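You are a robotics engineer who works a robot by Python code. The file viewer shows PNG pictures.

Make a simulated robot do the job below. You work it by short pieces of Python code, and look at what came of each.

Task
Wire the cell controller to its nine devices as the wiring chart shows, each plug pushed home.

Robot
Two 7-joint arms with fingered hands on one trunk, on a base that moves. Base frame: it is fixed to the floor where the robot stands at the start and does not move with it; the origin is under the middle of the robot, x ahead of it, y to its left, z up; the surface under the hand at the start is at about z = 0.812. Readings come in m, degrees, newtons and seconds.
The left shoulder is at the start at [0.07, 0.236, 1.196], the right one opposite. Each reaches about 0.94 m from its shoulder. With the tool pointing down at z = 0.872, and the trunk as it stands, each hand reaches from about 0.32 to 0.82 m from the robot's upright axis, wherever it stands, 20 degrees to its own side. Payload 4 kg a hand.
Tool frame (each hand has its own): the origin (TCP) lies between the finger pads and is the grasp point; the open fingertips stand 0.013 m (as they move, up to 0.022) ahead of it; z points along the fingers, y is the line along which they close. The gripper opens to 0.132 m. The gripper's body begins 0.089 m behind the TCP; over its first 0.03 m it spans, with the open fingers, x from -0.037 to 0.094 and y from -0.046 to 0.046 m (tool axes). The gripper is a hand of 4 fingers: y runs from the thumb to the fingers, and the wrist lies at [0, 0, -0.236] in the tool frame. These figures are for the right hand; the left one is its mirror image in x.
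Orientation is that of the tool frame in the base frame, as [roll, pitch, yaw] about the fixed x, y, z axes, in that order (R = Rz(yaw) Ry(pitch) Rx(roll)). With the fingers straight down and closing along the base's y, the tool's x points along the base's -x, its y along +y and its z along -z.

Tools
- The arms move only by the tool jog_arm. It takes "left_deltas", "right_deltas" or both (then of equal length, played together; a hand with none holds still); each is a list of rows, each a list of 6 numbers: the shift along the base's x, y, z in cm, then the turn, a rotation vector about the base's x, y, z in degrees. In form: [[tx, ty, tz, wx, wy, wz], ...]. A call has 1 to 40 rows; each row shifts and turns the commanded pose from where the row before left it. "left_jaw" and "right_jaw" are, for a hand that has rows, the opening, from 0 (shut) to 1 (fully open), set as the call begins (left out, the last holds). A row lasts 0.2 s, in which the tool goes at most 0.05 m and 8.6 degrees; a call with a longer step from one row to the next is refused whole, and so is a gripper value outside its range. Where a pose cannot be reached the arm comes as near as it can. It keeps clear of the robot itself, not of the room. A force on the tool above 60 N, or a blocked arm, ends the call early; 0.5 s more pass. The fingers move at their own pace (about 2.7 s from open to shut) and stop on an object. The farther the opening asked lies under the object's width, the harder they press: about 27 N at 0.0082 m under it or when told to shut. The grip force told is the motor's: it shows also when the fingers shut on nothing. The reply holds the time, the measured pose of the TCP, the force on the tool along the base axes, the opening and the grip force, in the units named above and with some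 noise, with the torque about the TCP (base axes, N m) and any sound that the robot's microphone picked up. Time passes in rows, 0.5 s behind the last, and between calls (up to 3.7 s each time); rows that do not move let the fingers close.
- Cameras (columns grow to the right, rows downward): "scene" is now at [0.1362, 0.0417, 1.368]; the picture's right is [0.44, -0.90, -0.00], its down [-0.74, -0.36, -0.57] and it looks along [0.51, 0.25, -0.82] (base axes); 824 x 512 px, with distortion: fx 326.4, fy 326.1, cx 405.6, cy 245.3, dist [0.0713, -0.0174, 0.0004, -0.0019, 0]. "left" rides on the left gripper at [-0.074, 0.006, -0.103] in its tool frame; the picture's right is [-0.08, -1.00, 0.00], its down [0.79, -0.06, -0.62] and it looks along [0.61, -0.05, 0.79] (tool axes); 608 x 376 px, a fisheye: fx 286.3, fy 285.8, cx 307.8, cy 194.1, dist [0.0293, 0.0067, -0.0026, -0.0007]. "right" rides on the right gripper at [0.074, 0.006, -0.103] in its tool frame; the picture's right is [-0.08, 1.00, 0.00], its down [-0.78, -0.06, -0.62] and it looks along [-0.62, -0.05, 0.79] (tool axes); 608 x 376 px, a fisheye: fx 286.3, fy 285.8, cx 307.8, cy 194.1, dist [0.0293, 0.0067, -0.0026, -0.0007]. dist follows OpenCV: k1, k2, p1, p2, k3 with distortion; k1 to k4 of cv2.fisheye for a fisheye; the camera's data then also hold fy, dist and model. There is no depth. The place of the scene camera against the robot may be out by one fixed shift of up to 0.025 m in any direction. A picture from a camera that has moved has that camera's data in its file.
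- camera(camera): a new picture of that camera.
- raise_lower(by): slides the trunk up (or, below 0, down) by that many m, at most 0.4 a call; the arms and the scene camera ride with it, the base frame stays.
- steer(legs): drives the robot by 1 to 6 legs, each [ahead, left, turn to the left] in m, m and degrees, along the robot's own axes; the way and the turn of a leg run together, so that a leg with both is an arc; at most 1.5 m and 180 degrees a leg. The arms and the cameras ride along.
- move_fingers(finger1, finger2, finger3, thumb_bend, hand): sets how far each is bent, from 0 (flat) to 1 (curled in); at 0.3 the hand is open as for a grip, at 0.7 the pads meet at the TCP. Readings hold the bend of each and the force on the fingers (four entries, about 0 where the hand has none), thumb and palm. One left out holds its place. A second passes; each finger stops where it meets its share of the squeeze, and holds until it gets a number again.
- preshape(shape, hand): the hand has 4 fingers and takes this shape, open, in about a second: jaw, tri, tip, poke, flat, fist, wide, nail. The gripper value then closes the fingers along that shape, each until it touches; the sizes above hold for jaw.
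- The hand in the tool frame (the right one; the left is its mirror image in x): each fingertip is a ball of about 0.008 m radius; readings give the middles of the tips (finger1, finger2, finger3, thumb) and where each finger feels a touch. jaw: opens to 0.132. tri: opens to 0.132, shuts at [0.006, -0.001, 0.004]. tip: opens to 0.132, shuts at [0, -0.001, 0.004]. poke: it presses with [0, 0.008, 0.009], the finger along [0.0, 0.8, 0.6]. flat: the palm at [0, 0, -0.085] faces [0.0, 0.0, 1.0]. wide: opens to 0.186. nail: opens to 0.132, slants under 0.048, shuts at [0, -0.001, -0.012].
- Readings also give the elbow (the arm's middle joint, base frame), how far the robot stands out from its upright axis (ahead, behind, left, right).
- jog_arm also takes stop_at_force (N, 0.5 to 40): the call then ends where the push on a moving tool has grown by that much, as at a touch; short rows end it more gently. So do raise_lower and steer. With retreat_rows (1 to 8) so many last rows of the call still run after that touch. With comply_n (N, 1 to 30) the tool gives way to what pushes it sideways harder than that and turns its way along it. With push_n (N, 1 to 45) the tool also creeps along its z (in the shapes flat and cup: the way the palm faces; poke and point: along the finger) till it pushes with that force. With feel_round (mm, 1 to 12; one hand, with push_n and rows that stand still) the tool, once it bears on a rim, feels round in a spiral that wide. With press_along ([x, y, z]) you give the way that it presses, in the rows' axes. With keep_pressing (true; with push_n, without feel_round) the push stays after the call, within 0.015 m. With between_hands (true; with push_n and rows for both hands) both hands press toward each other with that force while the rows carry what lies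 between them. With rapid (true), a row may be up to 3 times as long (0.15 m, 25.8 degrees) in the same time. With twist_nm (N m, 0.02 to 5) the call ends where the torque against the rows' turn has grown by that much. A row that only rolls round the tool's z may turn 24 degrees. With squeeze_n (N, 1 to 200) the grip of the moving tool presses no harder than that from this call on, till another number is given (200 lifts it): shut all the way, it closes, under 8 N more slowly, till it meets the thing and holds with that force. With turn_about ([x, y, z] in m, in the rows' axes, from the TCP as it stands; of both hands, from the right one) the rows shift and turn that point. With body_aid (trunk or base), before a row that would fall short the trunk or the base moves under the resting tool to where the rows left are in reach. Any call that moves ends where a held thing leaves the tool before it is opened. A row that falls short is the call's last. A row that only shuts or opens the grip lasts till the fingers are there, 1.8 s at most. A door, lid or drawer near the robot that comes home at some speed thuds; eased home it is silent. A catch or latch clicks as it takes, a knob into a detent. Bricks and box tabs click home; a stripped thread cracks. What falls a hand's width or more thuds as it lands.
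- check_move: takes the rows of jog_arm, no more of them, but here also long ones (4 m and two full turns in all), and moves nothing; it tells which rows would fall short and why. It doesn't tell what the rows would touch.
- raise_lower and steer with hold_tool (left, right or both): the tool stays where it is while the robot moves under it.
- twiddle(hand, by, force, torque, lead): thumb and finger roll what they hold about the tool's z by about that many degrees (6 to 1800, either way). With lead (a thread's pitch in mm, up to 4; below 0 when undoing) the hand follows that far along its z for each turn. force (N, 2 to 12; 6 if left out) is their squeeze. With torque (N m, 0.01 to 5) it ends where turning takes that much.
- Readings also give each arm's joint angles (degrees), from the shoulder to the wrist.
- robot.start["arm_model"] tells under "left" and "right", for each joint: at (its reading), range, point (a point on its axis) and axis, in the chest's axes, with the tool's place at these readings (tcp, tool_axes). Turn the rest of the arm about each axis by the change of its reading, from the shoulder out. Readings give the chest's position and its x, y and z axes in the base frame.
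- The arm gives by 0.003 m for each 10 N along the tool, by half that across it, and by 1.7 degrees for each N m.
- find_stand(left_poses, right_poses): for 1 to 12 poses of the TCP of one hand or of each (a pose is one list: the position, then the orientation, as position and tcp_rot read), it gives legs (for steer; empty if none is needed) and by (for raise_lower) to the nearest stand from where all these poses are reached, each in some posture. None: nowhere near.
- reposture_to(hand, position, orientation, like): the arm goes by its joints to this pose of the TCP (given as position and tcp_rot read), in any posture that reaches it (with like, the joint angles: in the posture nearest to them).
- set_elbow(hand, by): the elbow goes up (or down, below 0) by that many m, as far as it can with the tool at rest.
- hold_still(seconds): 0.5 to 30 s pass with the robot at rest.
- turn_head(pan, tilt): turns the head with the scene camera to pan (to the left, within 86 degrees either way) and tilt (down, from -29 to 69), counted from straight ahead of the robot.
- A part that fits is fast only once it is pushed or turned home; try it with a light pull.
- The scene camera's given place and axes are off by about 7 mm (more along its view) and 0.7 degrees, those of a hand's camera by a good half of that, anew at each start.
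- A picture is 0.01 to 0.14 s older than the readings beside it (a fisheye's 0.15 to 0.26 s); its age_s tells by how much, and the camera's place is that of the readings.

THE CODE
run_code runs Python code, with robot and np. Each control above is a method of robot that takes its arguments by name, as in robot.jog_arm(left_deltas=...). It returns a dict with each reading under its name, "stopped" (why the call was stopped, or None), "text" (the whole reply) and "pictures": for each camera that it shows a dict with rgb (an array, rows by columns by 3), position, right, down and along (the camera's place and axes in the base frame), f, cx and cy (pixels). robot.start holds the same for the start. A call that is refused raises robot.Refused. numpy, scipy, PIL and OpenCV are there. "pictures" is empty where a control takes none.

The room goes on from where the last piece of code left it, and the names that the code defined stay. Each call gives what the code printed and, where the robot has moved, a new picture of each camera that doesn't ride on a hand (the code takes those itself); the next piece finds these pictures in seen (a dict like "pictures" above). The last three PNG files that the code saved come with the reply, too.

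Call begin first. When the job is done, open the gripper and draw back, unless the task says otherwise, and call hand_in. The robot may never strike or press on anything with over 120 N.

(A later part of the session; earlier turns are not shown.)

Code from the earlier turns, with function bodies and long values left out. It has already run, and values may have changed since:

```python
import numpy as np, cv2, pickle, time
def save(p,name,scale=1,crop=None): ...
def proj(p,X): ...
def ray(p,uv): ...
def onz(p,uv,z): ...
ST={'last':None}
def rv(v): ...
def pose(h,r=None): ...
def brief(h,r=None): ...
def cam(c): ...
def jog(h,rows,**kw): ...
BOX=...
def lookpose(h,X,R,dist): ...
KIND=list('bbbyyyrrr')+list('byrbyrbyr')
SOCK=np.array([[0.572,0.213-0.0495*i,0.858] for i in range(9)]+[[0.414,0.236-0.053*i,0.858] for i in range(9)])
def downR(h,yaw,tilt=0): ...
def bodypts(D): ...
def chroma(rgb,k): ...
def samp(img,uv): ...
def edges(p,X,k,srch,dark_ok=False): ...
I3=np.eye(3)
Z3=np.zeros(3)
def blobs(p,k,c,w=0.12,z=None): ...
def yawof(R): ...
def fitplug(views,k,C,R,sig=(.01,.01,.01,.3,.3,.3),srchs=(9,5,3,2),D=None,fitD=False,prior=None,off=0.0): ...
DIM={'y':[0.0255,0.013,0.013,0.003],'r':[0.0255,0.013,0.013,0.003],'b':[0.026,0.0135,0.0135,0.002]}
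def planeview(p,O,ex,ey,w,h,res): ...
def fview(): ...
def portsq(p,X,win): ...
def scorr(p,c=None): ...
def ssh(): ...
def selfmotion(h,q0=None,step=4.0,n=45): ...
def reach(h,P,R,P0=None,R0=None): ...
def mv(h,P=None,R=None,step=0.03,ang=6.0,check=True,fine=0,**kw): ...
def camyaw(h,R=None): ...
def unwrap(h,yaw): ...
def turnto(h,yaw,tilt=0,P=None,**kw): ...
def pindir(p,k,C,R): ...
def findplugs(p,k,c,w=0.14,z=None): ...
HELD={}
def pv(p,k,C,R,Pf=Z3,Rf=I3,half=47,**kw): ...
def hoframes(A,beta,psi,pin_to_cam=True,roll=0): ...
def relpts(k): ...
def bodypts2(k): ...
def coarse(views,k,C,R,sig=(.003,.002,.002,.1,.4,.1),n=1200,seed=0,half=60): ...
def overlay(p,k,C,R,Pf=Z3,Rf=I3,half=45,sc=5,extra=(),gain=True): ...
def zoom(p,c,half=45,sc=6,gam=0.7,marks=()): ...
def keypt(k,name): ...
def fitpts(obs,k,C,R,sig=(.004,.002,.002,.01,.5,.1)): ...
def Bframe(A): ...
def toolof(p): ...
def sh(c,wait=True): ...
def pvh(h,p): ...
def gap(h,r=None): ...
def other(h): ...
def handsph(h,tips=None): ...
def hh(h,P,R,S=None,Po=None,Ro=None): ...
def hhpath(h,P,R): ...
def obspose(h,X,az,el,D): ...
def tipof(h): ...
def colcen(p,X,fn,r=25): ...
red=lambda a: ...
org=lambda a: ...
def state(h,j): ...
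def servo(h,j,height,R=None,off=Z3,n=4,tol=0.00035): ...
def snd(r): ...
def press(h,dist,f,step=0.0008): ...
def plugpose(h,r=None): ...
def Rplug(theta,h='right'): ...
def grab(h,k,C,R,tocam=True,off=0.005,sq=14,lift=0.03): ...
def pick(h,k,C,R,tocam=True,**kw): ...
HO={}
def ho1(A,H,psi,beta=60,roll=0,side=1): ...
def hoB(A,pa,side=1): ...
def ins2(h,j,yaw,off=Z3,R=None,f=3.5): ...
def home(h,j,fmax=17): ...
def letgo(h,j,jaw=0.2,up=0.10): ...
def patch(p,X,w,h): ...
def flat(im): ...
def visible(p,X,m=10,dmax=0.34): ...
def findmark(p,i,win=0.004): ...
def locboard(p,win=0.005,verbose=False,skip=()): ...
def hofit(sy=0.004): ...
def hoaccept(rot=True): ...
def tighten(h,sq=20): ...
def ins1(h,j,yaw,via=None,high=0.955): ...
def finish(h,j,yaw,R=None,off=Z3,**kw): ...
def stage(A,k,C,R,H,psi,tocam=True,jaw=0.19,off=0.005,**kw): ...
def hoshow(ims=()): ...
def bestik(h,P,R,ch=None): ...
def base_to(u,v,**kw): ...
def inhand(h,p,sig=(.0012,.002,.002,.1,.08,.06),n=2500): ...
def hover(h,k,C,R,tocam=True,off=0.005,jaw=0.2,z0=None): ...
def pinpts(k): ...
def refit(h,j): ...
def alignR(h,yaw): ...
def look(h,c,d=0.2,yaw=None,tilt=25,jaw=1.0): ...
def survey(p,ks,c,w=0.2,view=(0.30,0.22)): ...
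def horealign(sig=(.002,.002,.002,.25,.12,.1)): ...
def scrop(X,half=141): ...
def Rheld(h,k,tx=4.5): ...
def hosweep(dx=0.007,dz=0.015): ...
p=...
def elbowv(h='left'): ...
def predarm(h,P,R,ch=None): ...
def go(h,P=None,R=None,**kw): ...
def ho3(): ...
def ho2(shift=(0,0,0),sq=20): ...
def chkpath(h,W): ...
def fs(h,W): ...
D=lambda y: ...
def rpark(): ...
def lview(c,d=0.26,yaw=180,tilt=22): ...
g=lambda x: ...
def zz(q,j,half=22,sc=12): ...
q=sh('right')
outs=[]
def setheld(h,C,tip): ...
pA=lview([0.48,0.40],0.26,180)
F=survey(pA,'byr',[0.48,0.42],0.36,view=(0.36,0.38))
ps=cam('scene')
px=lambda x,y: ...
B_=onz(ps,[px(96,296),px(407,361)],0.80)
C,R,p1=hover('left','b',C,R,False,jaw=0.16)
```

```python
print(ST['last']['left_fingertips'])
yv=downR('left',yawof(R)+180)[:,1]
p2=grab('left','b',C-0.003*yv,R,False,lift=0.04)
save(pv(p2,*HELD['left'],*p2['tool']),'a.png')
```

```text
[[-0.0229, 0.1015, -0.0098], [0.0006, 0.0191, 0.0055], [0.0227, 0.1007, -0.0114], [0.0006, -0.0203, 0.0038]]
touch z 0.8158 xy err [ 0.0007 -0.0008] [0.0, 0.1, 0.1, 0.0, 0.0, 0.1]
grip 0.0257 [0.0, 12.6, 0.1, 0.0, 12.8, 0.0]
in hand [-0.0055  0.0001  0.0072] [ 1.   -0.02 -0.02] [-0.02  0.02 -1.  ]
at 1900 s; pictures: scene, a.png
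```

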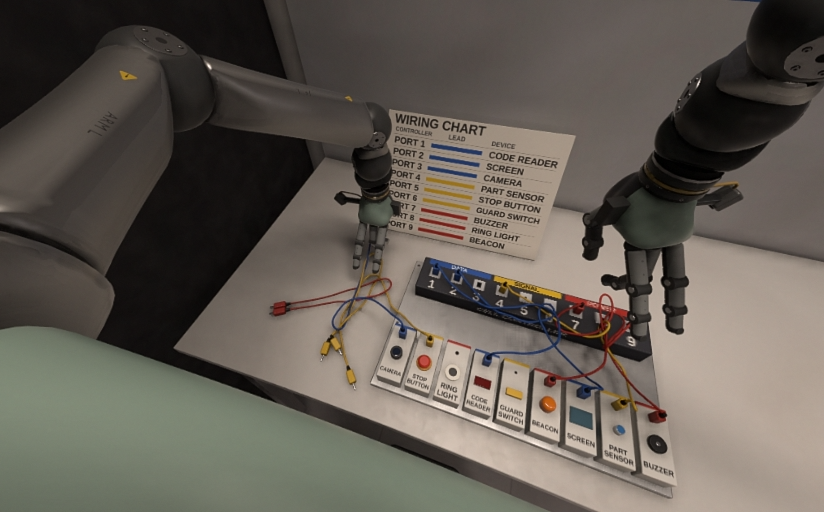

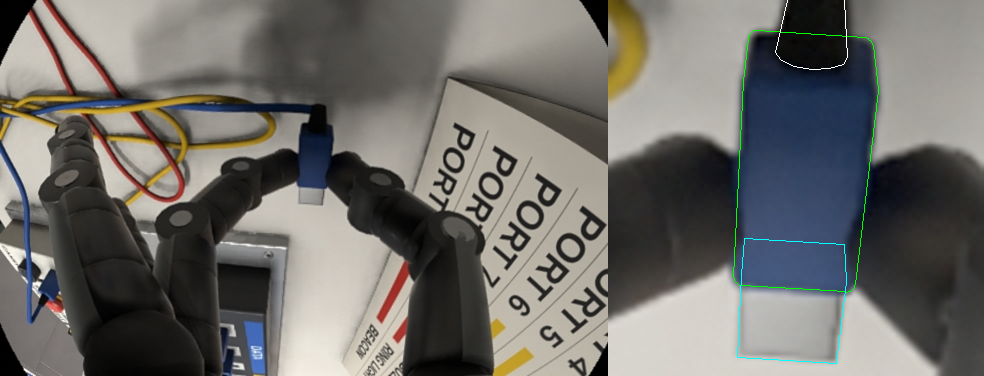

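```python
H=np.array([0.55,0.33,0.975])
ho1('left',H,45); hoshow([overlay(p1,'b',C,R,half=47,sc=2),overlay(p2,*HELD['left'],*p2['tool'],half=47,sc=2)])
brief('left'); brief('right'); print(elbowv())
```

```text
A holds [-0.0053  0.      0.0071] [ 1.    0.   -0.08] 
B at [  0.1   1.1 -22.2]
B sees shift [-0.1  1.4  2.2] turn [-4.8  1.9 -3.7]
L t 1917.3 p [0.5493 0.3307 0.976 ] z [-0.35 -0.36 -0.87] y [ 0.71 -0.71  0.01] F [-0.5 -0.5 -0.2] w 0.1035 g 12.4 q [97, 37, -113, 81, -72, 38, 89] stop: None
R t 1917.3 p [0.5238 0.3066 0.9864] z [ 0.63  0.64 -0.43] y [-0.34 -0.28 -0.9 ] F [0.3 0.4 0. ] w 0.0331 g 0.2 q [79, 16, -122, 116, 17, -55, -93] stop: None
0.5615080169950476
at 1917 s; pictures: scene, a.png
```

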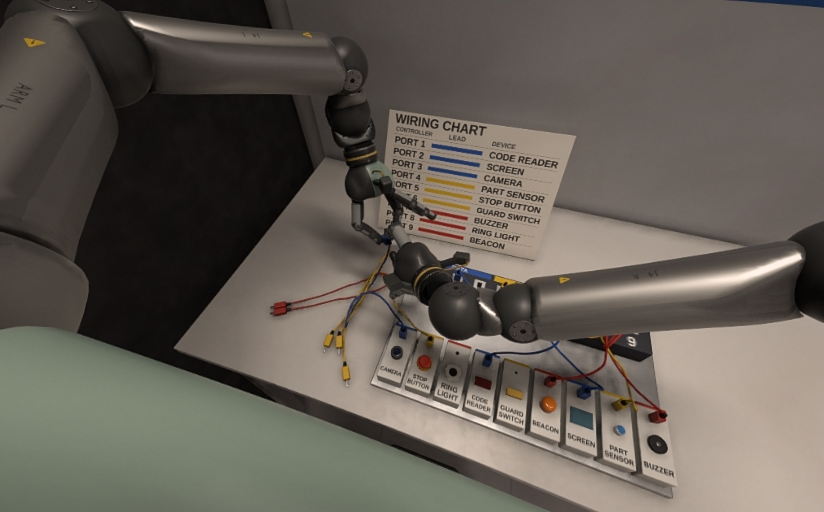

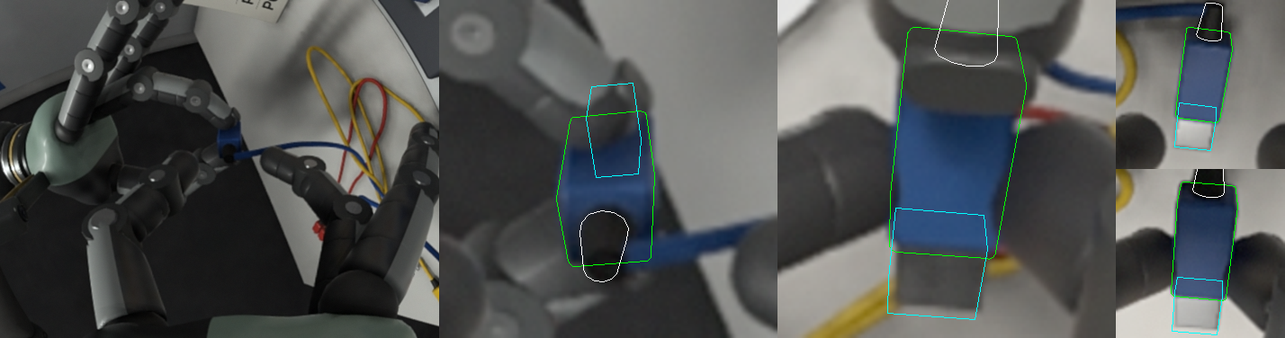

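```python
hosweep(0.005,0.018)
pb,pa=HO['pb'],HO['pa']
save(np.hstack([zoom(pb,[330,160],80,4),zoom(pa,[320,140],80,4)]),'b.png')
```

```text
B at [ 0.6 -0.6 -4.9]
B sees shift [-2.2  0.9  1.3] turn [-6.3 -3.6 -2.5]
at 1922 s; pictures: scene, a.png, b.png
```

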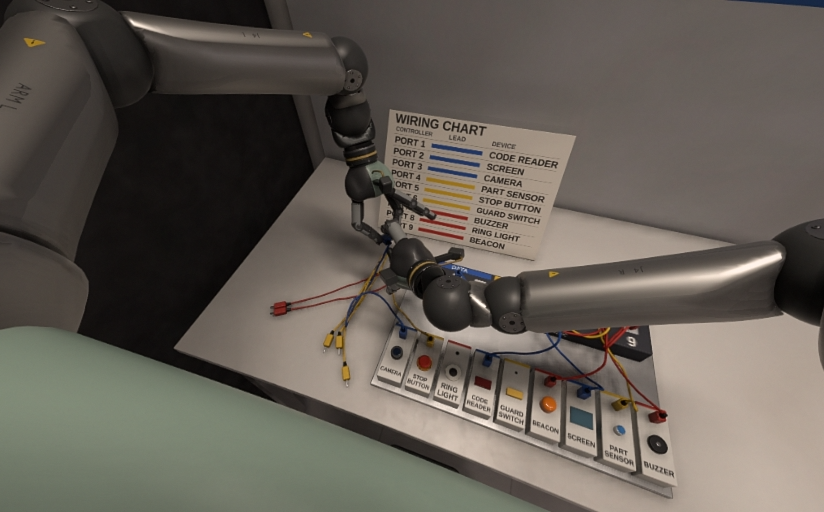

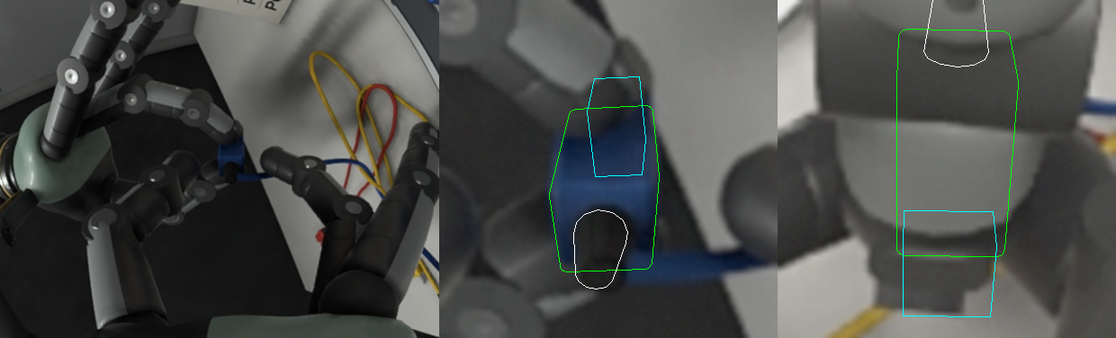

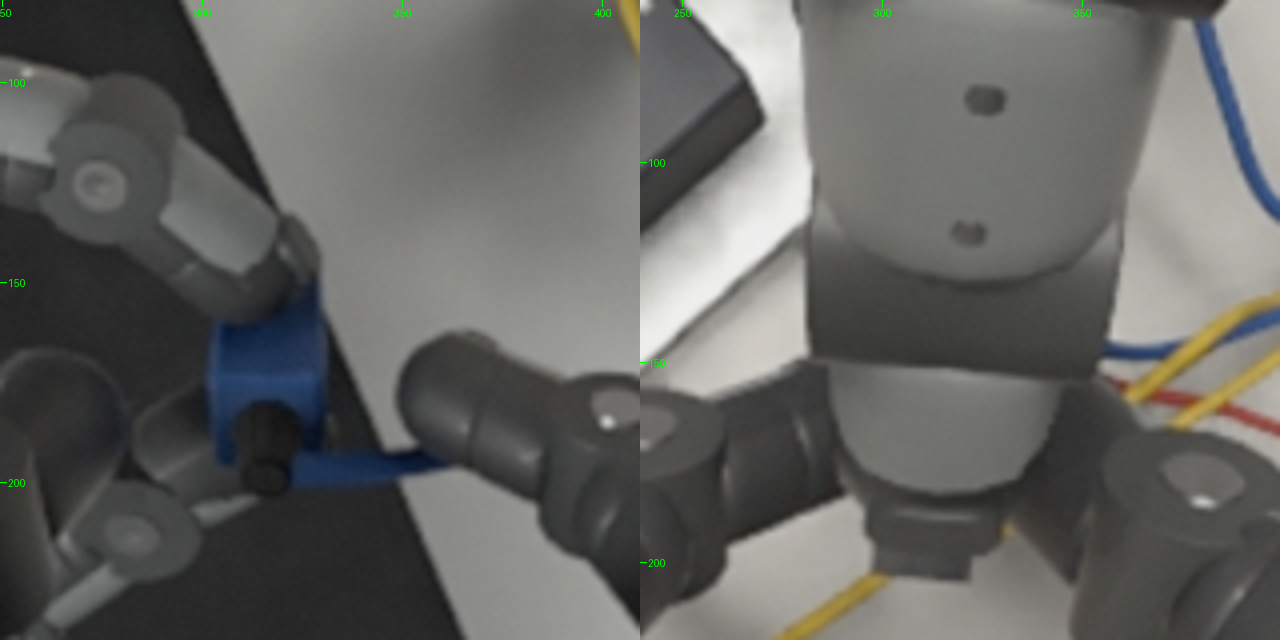

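```python
o=ho2(shift=(0,0.0008,0.0008))
turnto('left',180,0,[0.54,0.46,1.08]); brief('left'); print(elbowv())
go('right',[0.53,0.25,0.97],D(-45),step=0.015,ang=4); brief('right')
ims=ins1('right',2,0,via=[[0.54,0.20,0.97]])
save(np.hstack([ims[0],o[0]]),'a.png',1.0); brief('right')
```

```text
B grip 0.0255 [0.1, 18.3, 0.0, 0.0, 18.7, 0.0] [None, [0.0002, 0.0071, 0.0052], None, [-0.0006, -0.0069, 0.0036]] [0.6 0.3 0. ]
B holds [0.0005 0.0005 0.0059] [0.045 0.027 0.999] [ 0.99 -0.11 -0.04] 
L t 1942.5 p [0.5377 0.4606 1.078 ] z [ 0.  0. -1.] y [ 0. -1. -0.] F [-0.2 -0.1 -0.1] w 0.0468 g 0.1 q [132, 48, -135, 109, -70, 21, 54] stop: None
0.6177449945663855
R t 1946.6 p [0.5304 0.2478 0.9688] z [ 0.    0.01 -1.  ] y [-0.71 -0.71 -0.01] F [-0.7 -0.1  0.1] w 0.1034 g 19.3 q [96, -7, -104, 77, -77, 9, -50] stop: None
holds [0.0002 0.0002 0.0072] [ 0.034 -0.047  0.998] [ 0.999  0.014 -0.033] board 5
F [-0.2  0.3 -0.2]
R t 1957.0 p [0.5732 0.1228 0.9008] z [-0.   -0.01 -1.  ] y [-0.   -1.    0.01] F [-0.2  0.3 -0.2] w 0.1034 g 18.5 q [99, 5, -123, 85, -59, 12, -99] stop: None
at 1957 s; pictures: scene, a.png
```

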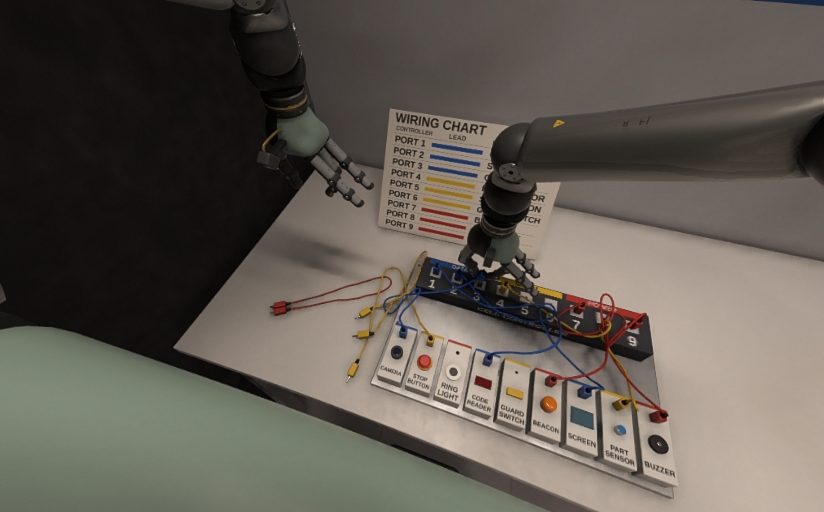

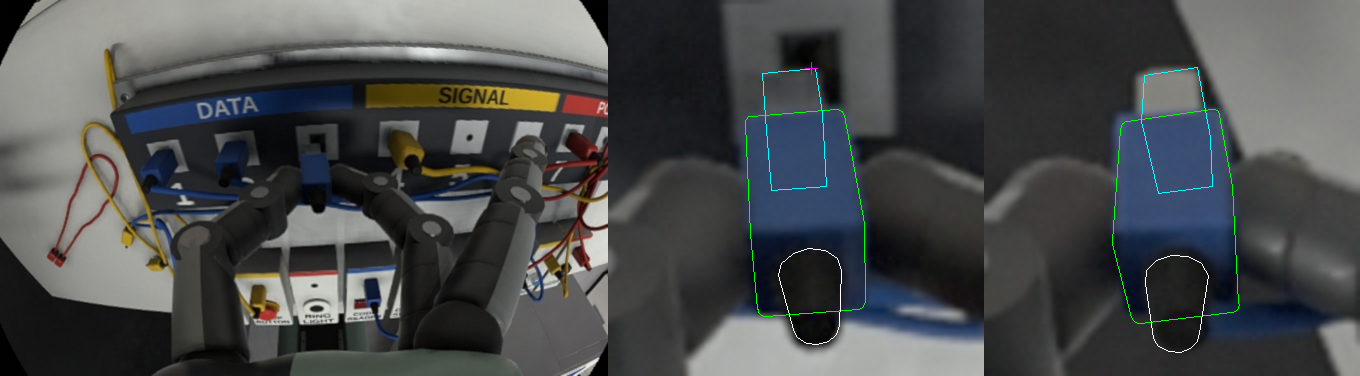

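```python
def efit(h,j,sig=(.0004,.0015,.002,.04,.06,.08)):
    q,js,e=state(h,j); k,Ct,Rt=HELD[h]; C0=Ct*[0,1,1]
    C1,R1,Dm,info=fitplug([(q,*q['tool'])],k,Ct,Rt,sig=sig,srchs=(3,2),prior=(C0,Rheld(h,k)))
    print('coarse tip',tipof(h),'edge',C1,R1[:,0].round(3),R1[:,1].round(3),'tip',C1+R1@keypt(k,'tip'),info)
    save(np.hstack([zoom(q,proj(q,q['tool'][0]+q['tool'][1]@Ct)[0]+[0,-6],47,4),overlay(q,k,Ct,Rt,*q['tool'],half=47,sc=4),overlay(q,k,C1,R1,*q['tool'],half=47,sc=4)]),'a.png',1.2)
    return [k,C1,R1]
HE=efit('right',2)
```

```text
coarse tip [ 0.001 -0.001  0.032] edge [0.0003 0.0004 0.0057] [ 0.144 -0.078  0.986] [ 0.99   0.018 -0.143] tip [ 0.0039 -0.0015  0.0302] [(41, 0.36)]
at 1958 s; pictures: scene, a.png
```

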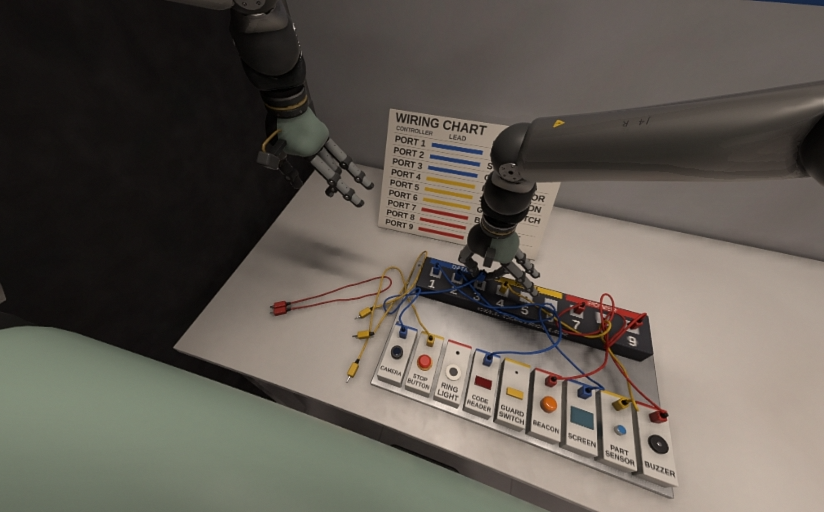

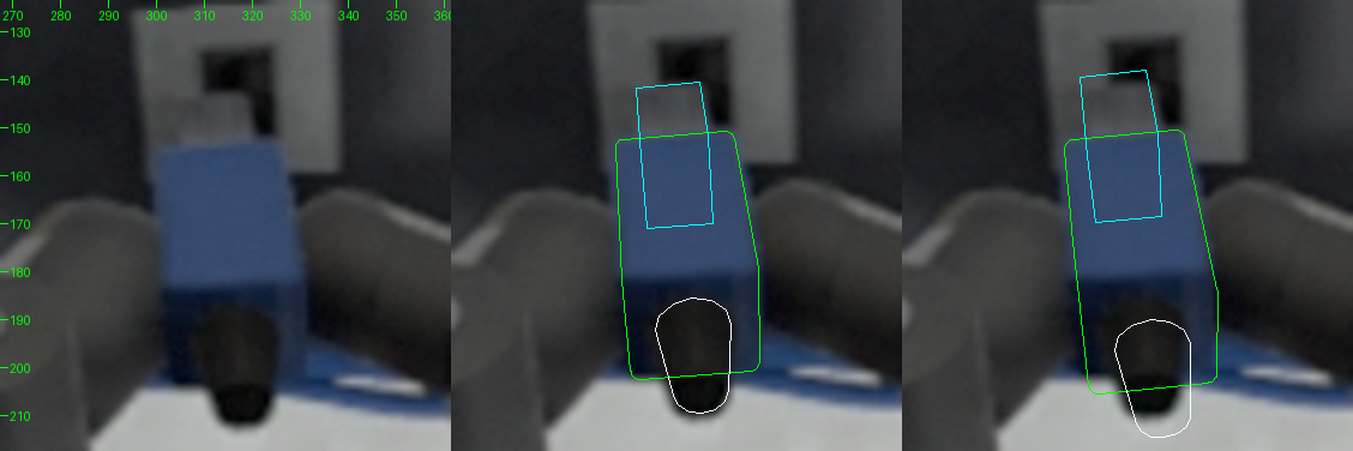

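```python
setheld('right',np.array([-0.0002,0.0001,0.0068]),[0.0003,-0.0014,0.0316])
finish('right',2,0,jaw=0.19); brief('right')
```

```text
servo [-0.82  3.76 11.77] 3.4 5
 servo [0.49 0.09 3.14] 0.3 6
 servo [ 0.19 -0.34  2.43] 0.0 7
 servo [0.44 0.32 3.64] 0.0 6
 press 4.8 mm F [0.5 0.7 0.7] stopped in row 10 (right hand): the force on the tool change []
 tip [-0.1  0.1 -2.7] [-0.1  1.1  0.4] 8
  probe [ 0.   0.3 -3. ] [-0.   0.8  2.6]
  probe [-0.   0.4 -5. ] [-0.4  0.5  2.4]
   [ 0.   0.3 -6.3] [-0.2  0.6  6.4] []
   [ 0.3  0.4 -7.9] [-0.6  0.7  9.8] []
   [  0.5   0.3 -11. ] [-0.6  0.5  8.8] []
   [  0.3   0.4 -12.7] [-1.2  0.7 12. ] []
   [  0.1   0.8 -13.7] [-2.9 -0.1 18.9] []
R t 1974.7 p [0.5728 0.1222 0.8767] z [-0.02 -0.06 -1.  ] y [ 0.02 -1.    0.06] F [-2.9 -0.1 18.9] w 0.1026 g 23.1 q [96, 1, -126, 79, -60, 13, -102] stop: None
at 1975 s; pictures: scene, a.png
```

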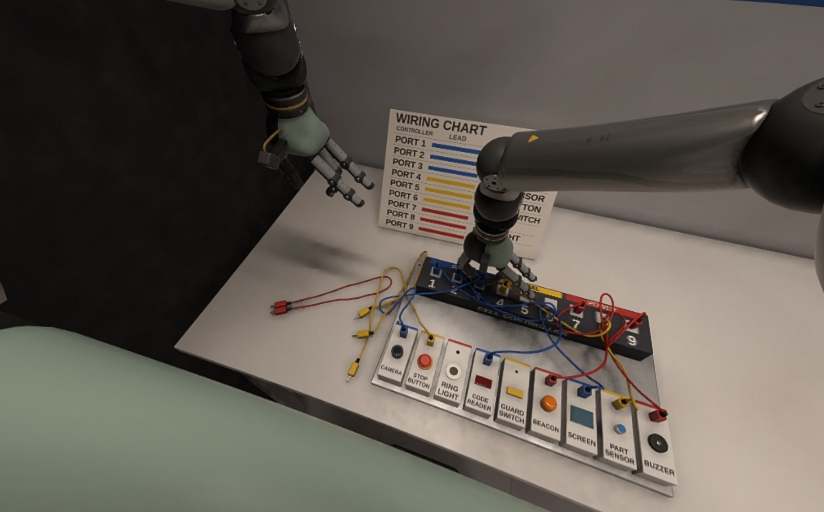

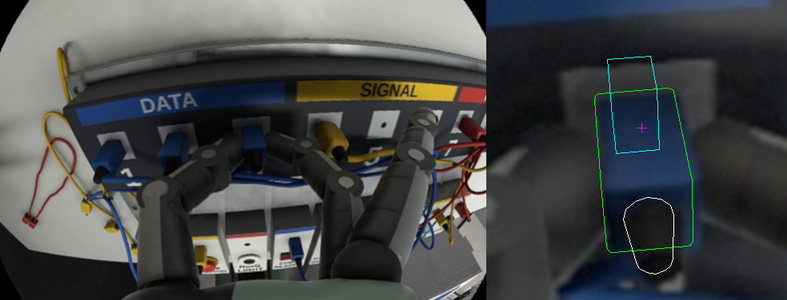

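```python
ims=letgo('right',2,jaw=0.17)
go('right',[0.56,0.12,1.0]); R=downR('right',0,-12)
go('right',lookpose('right',SOCK[2]+[0,0,0.01],R,0.2),R,jaw=0.8); p=sh('right'); q=locboard(p)[0]; brief('right')
def seat(q,j,k=None,half=30,sc=6):
    k=KIND[j]; Rp=np.array([[0,0,-1.],[1,0,0],[0,-1,0]]).T; C=SOCK[j]+[0,0,DIM[k][0]/2]
    C1,R1=coarse([(q,Z3,I3)],k,C,Rp,sig=(.0003,.0003,.003,0.03 if k=='b' else 0.5,.01,.01),n=1500,half=45)
    return (C1-C)*1000,overlay(q,k,C,R1,half=half,sc=sc)
outs=[seat(q,j) for j in (1,2,3)]; print([o[0].round(1) for o in outs])
save(np.hstack([o[1] for o in outs]),'a.png'); save(np.hstack([ims[0],g(q['rgb'])]),'b.png')
```

```text
released [] None
Traceback (most recent call last):
  File "code173", line 3, in <module>
    go('right',lookpose('right',SOCK[2]+[0,0,0.01],R,0.2),R,jaw=0.8); p=sh('right'); q=locboard(p)[0]; brief('right')
    ~~^^^^^^^^^^^^^^^^^^^^^^^^^^^^^^^^^^^^^^^^^^^^^^^^^^^^^^^^^^^^^^
RuntimeError: too close (0.0046, 'chart4', [0.08, 0.006, -0.108])
at 1984 s; pictures: scene
```

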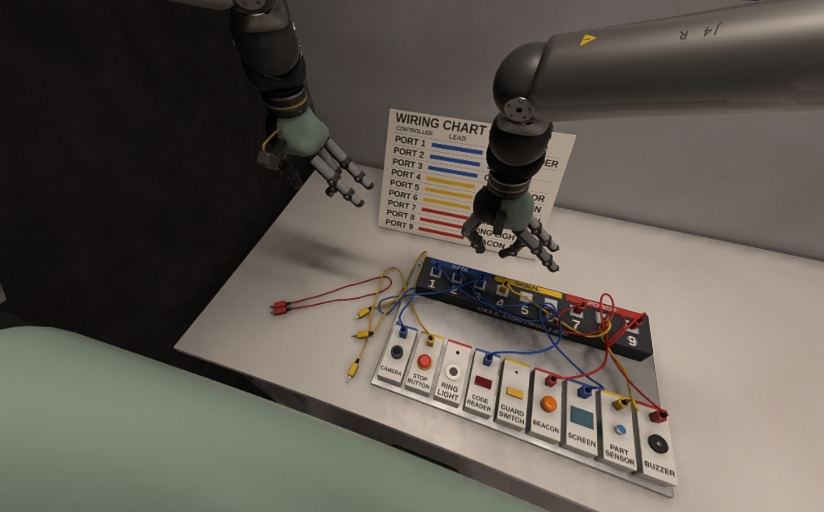

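```python
R=downR('right',0,0)
go('right',lookpose('right',SOCK[2]+[0,0,0.01],R,0.195),R,jaw=0.8); jog('right',[[0]*6]*4); p=sh('right'); q=locboard(p)[0]; brief('right')
def seat(q,j,k=None,half=30,sc=6):
    k=KIND[j]; Rp=np.array([[0,0,-1.],[1,0,0],[0,-1,0]]).T; C=SOCK[j]+[0,0,DIM[k][0]/2]
    C1,R1=coarse([(q,Z3,I3)],k,C,Rp,sig=(.0003,.0003,.003,0.03 if k=='b' else 0.5,.01,.01),n=1500,half=45)
    return (C1-C)*1000,overlay(q,k,C,R1,half=half,sc=sc)
outs=[seat(q,j) for j in (1,2,3)]; print([o[0].round(1) for o in outs])
save(np.hstack([o[1] for o in outs]),'a.png'); save(np.hstack([ims[0],g(q['rgb'])]),'b.png')
```

```text
R t 1986.7 p [0.617  0.1158 0.919 ] z [ 0.  0. -1.] y [ 0. -1. -0.] F [ 0.3 -0.2  0.3] w 0.1047 g 0.1 q [100, 4, -123, 76, -60, 17, -106] stop: None
[array([0.1, 0.2, 2.6]), array([-0. , -0. ,  2.4]), array([0. , 0. , 1.8])]
at 1987 s; pictures: scene, a.png, b.png
```

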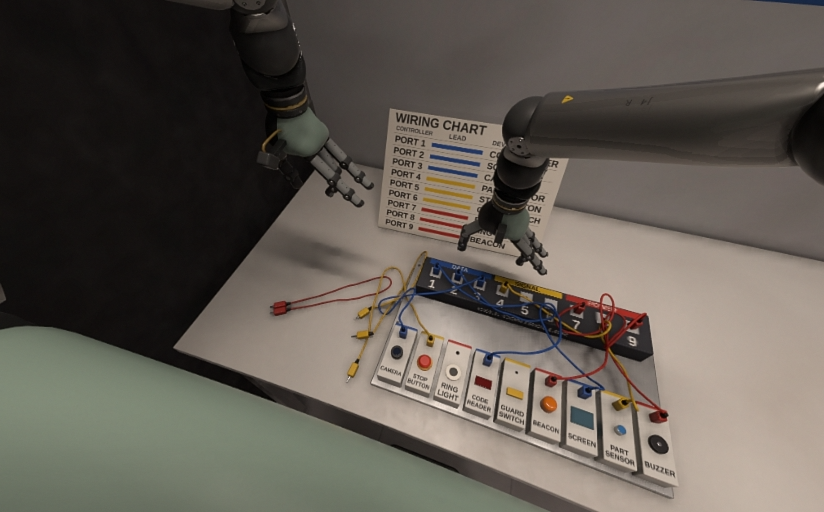

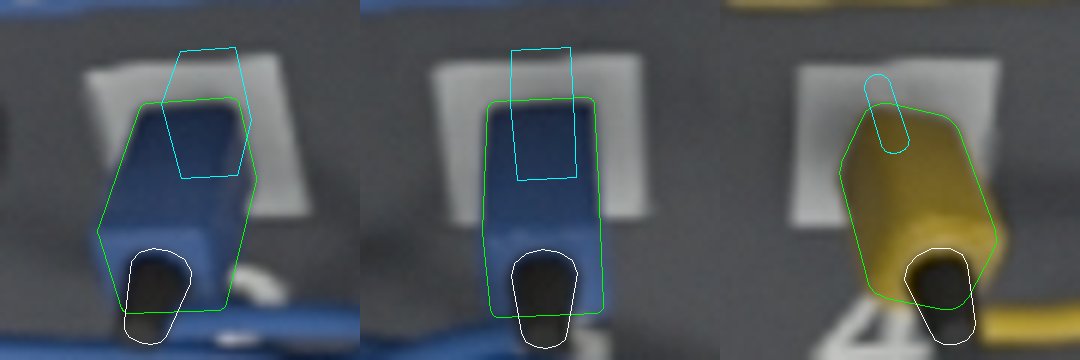

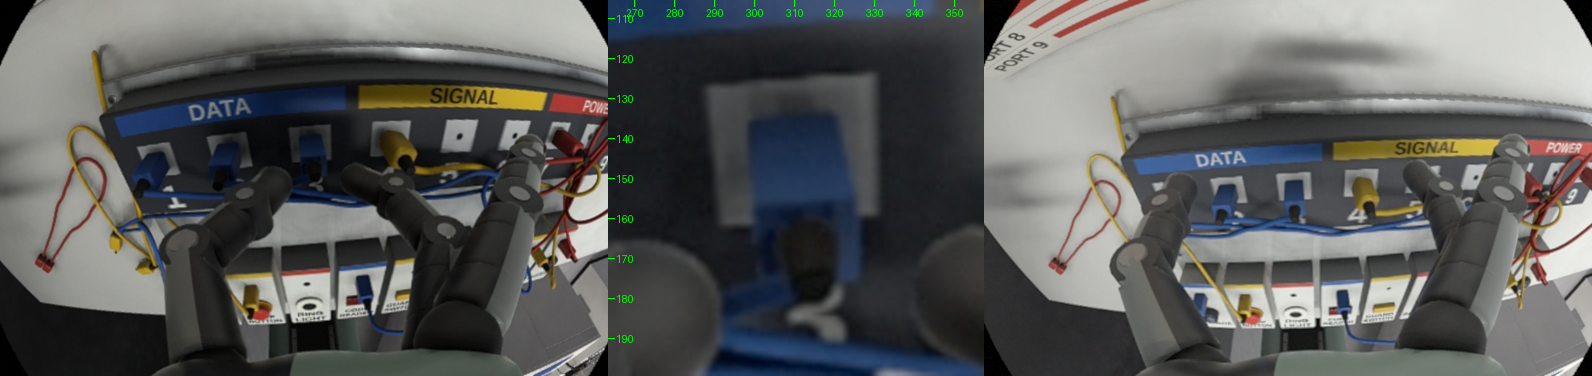

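```python
go('right',[0.58,0.10,1.03],jaw=0.2); rpark()
pA=lview([0.47,0.37],0.26,180)
F=survey(pA,'yr',[0.48,0.42],0.36,view=(0.38,0.40)); save(g(pA['rgb']),'b.png',2.0)
```

```text
R t 1992.1 p [ 0.4994 -0.0191  1.1   ] z [ 0. -0. -1.] y [-0.87 -0.5   0.  ] F [-0.7 -0.1  0. ] w 0.0267 g 0.0 q [126, 34, -117, 118, -72, 23, -39] stop: None
elbow 0.558
y 0 [0.5453 0.2874 0.8066] -171 [(27, 0.23)] [ 68. 104.]
y 1 [0.4485 0.3524 0.8066] 145 [(68, 0.15)] [66. 10.]
y 2 [0.3992 0.333  0.8066] 113 [(63, 0.17)] [109.  29.]
y 3 [0.3256 0.3232 0.8065] 177 [(70, 0.1)] [117.  38.]
r 0 [0.4014 0.5367 0.8066] -151 [(36, 0.2)] [123. 127.]
at 1996 s; pictures: scene, a.png, b.png
```

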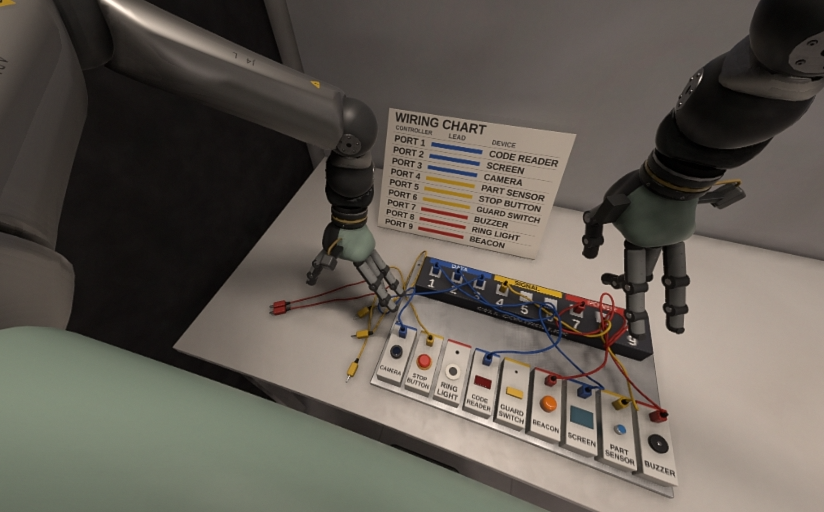

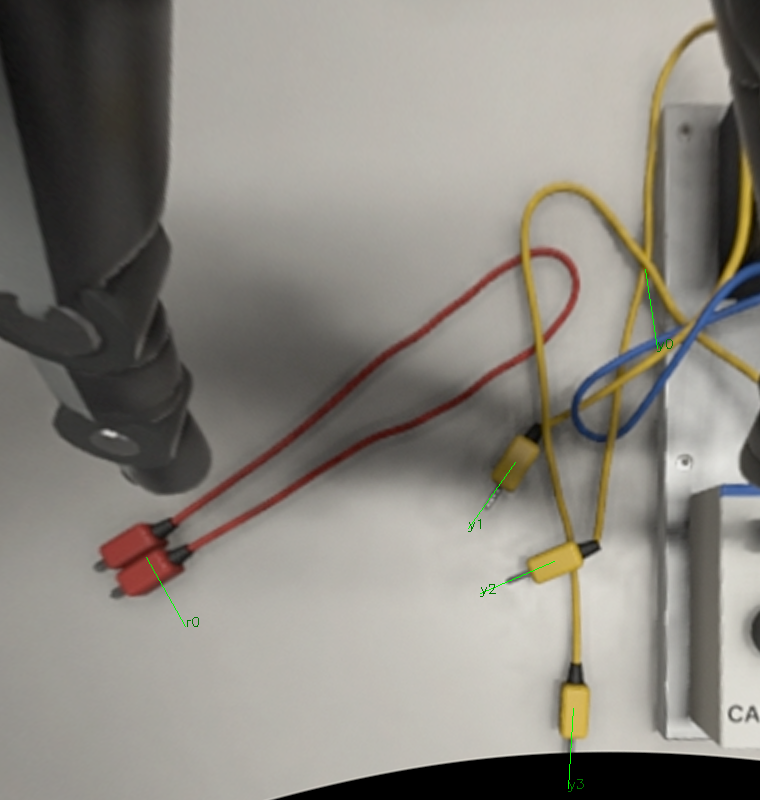

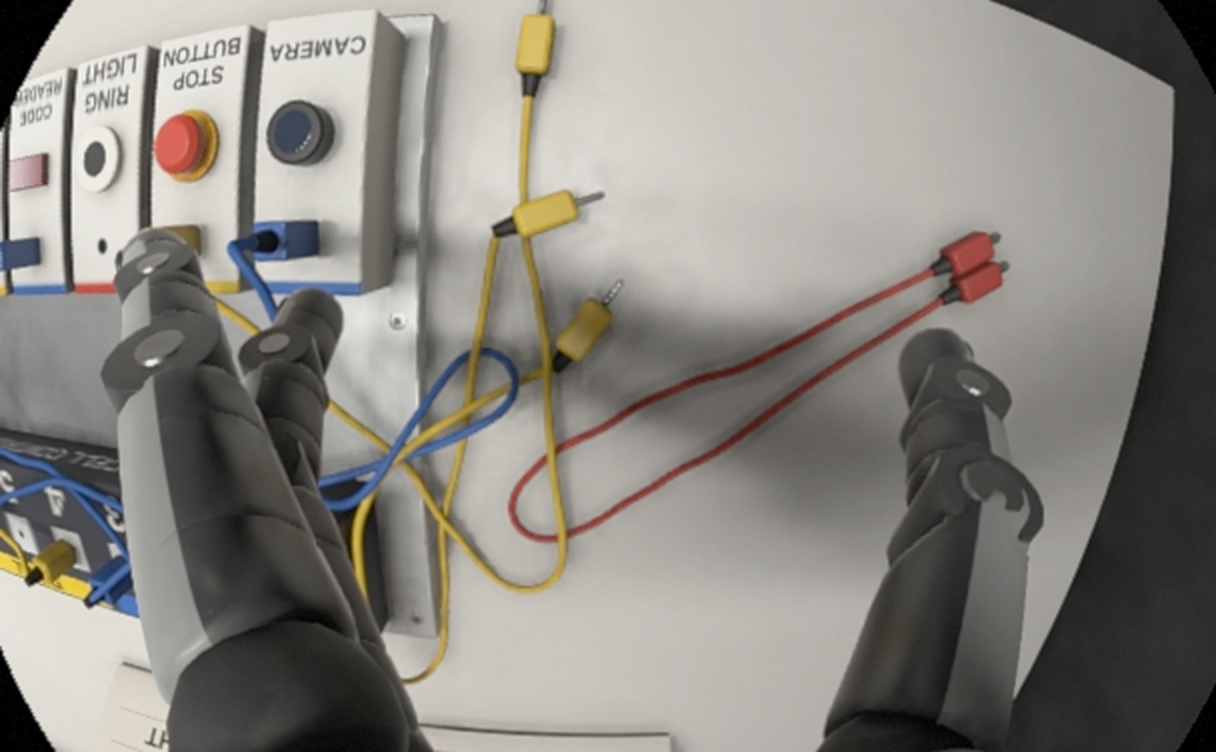

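```python
go('left',[0.46,0.36,1.02],downR('left',150),jaw=0.16); base_to(0.0,0.12)
turnto('left',-10,0,[0.38,0.34,0.98]); brief('left'); print(elbowv())
C,R=F['y'][3]; Ry=rv([0,0,-9])@R
go('left',[C[0]+0.003,C[1]+0.003,0.90],downR('left',yawof(Ry)+180)); brief('left'); print(elbowv())
p1=sh('left'); C2,R2=coarse([(p1,Z3,I3)],'y',C,R,sig=(.004,.004,.0002,.01,.01,.12),n=2000); print(C2,yawof(R2))
save(pv(p1,'y',C2,R2),'a.png')
```

```text
base [-0.003  0.119  1.315] [-0.0471, 0.1104, 22.3] None []
L t 2006.5 p [0.3823 0.34   0.9801] z [-0.01 -0.01 -1.  ] y [ 0.17  0.99 -0.01] F [0.7 0.1 0. ] w 0.0217 g 0.0 q [116, 46, -127, 133, -65, 2, -108] stop: None
0.5864496937787306
L t 2007.9 p [0.3278 0.3256 0.8995] z [ 0.  0. -1.] y [0.21 0.98 0.  ] F [-0.4 -0.2  0.1] w 0.0217 g 0.0 q [98, 44, -125, 136, -65, -16, -106] stop: None
0.5784235207434425
[0.327  0.3243 0.8065] 176.09189568852244
at 2008 s; pictures: scene, a.png
```

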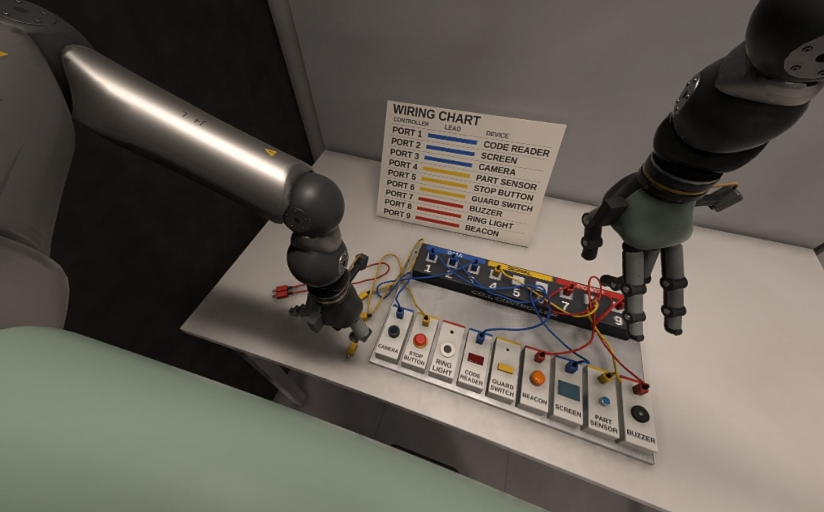

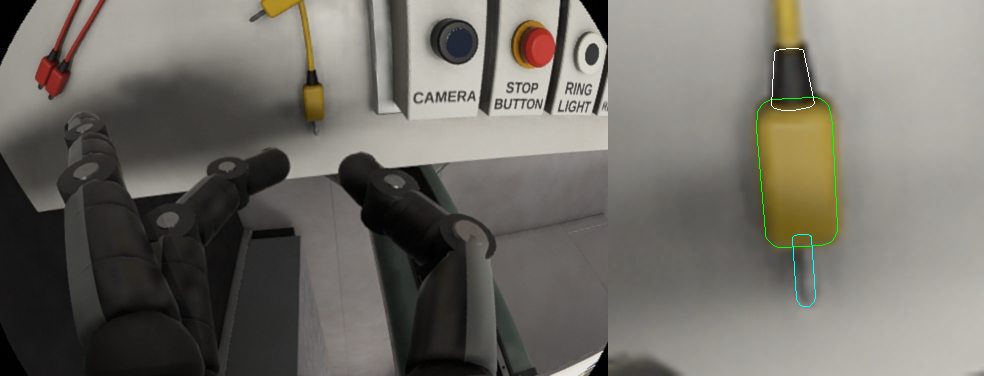

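```python
Ry=rv([0,0,-9])@R2; Cg=C2+[0,0.0015,0]
go('left',[Cg[0]-0.005,Cg[1],0.86],downR('left',yawof(Ry)+180),mind=0.002)
p2=grab('left','y',Cg,Ry,False,lift=0.015)
P,R=pose('left'); go('left',[0.345,0.43,0.84],downR('left',-35),step=0.008,ang=3,mind=0.004); brief('left'); print(elbowv())
p3=sh('left'); save(np.hstack([overlay(p2,*HELD['left'],*p2['tool'],half=47,sc=4),g(p3['rgb'])]),'a.png')
```

```text
touch z 0.8154 xy err [-0.0002 -0.0004] [0.0, 0.1, 0.0, 0.0, 0.0, 0.0]
grip 0.0259 [0.0, 12.0, 0.0, 0.1, 12.0, 0.1]
in hand [-0.0069 -0.0004  0.0065] [ 1.   -0.07 -0.06] [-0.07 -0.06 -1.  ] 
ELBOW at 0.656
L t 2024.3 p [0.3468 0.4312 0.8396] z [-0.   -0.01 -1.  ] y [ 0.57  0.82 -0.01] F [ 0.3 -0.2  0.2] w 0.1036 g 11.9 q [90, 63, -126, 124, -59, -19, -159] stop: None
0.6556274522264809
at 2025 s; pictures: scene, a.png
```

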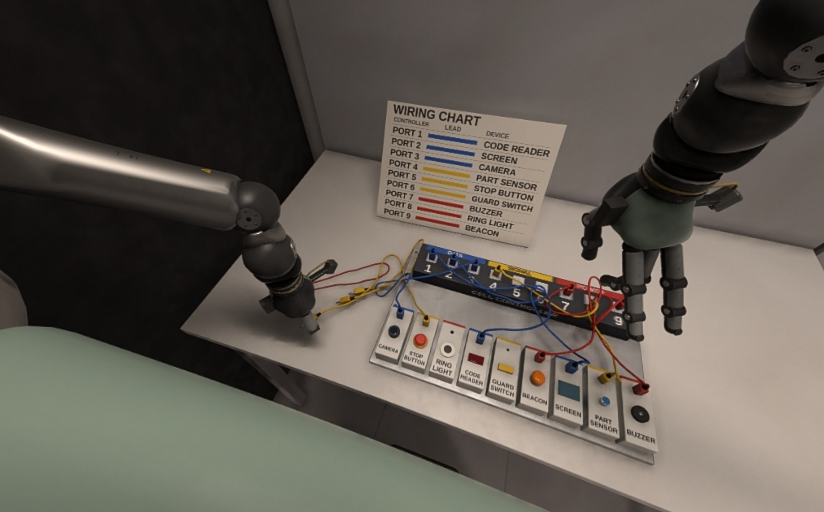

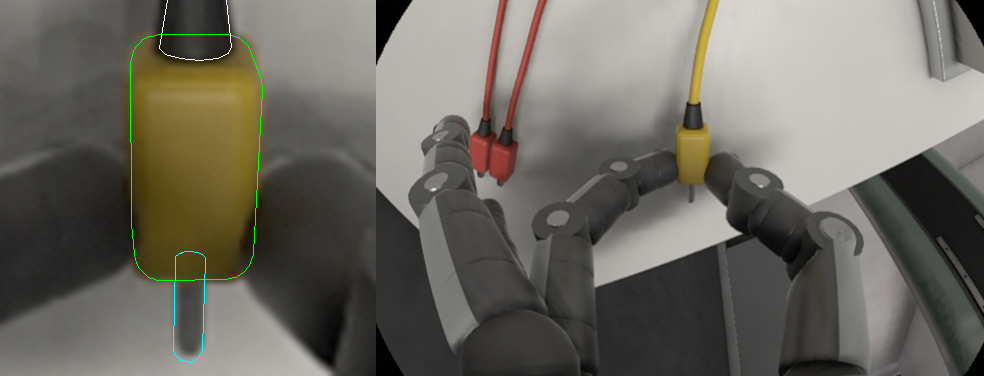

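```python
go('left',[0.35,0.41,0.885],downR('left',-20),step=0.008,ang=3); print(elbowv())
R=downR('right',-80,-10); P=lookpose('right',[0.45,0.34,0.82],R,0.27); print(P,hhpath('right',P,R),reach('right',P,R))
go('right',P,R,jaw=1.0); jog('right',[[0]*6]*3); pr=sh('right'); brief('right'); save(g(pr['rgb']),'a.png',2.0)
```

```text
ELBOW at 0.648
0.6479866478174106
[0.462  0.2309 0.912 ] 0.11193334055929004 (True, '')
R t 2031.0 p [0.4614 0.2298 0.913 ] z [-0.03  0.18 -0.98] y [-0.99 -0.17 -0.  ] F [ 0.1 -0.1 -0.3] w 0.1318 g 0.1 q [95, 0, -114, 89, -56, 7, -9] stop: None
at 2031 s; pictures: scene, a.png
```

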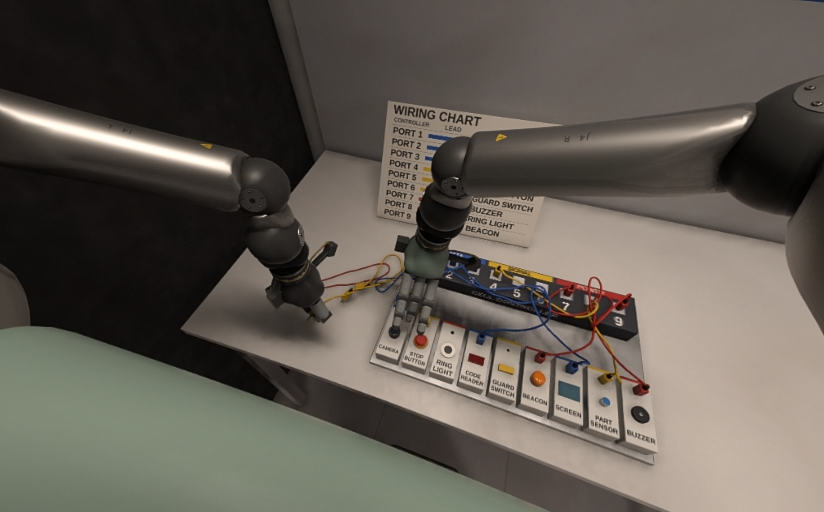

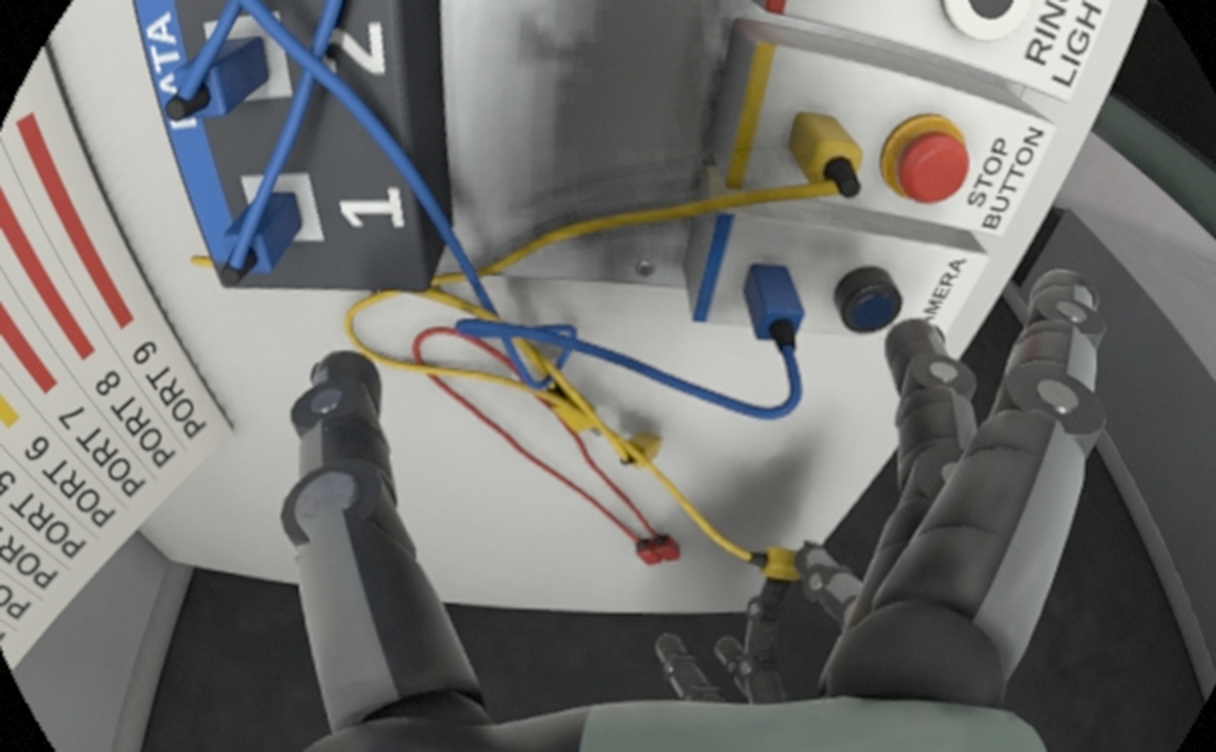

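```python
pl=sh('left')
save(np.hstack([zoom(pr,[295,205],60,6),g(cv2.resize(pl['rgb'][:200,200:500],None,fx=2.4,fy=2.4))[:720].copy() if False else np.pad(g(cv2.resize(pl['rgb'][:200,200:500],None,fx=2.4,fy=2.4)),((0,240),(0,0),(0,0)))]),'a.png')
```

```text
at 2032 s; pictures: scene, a.png
```

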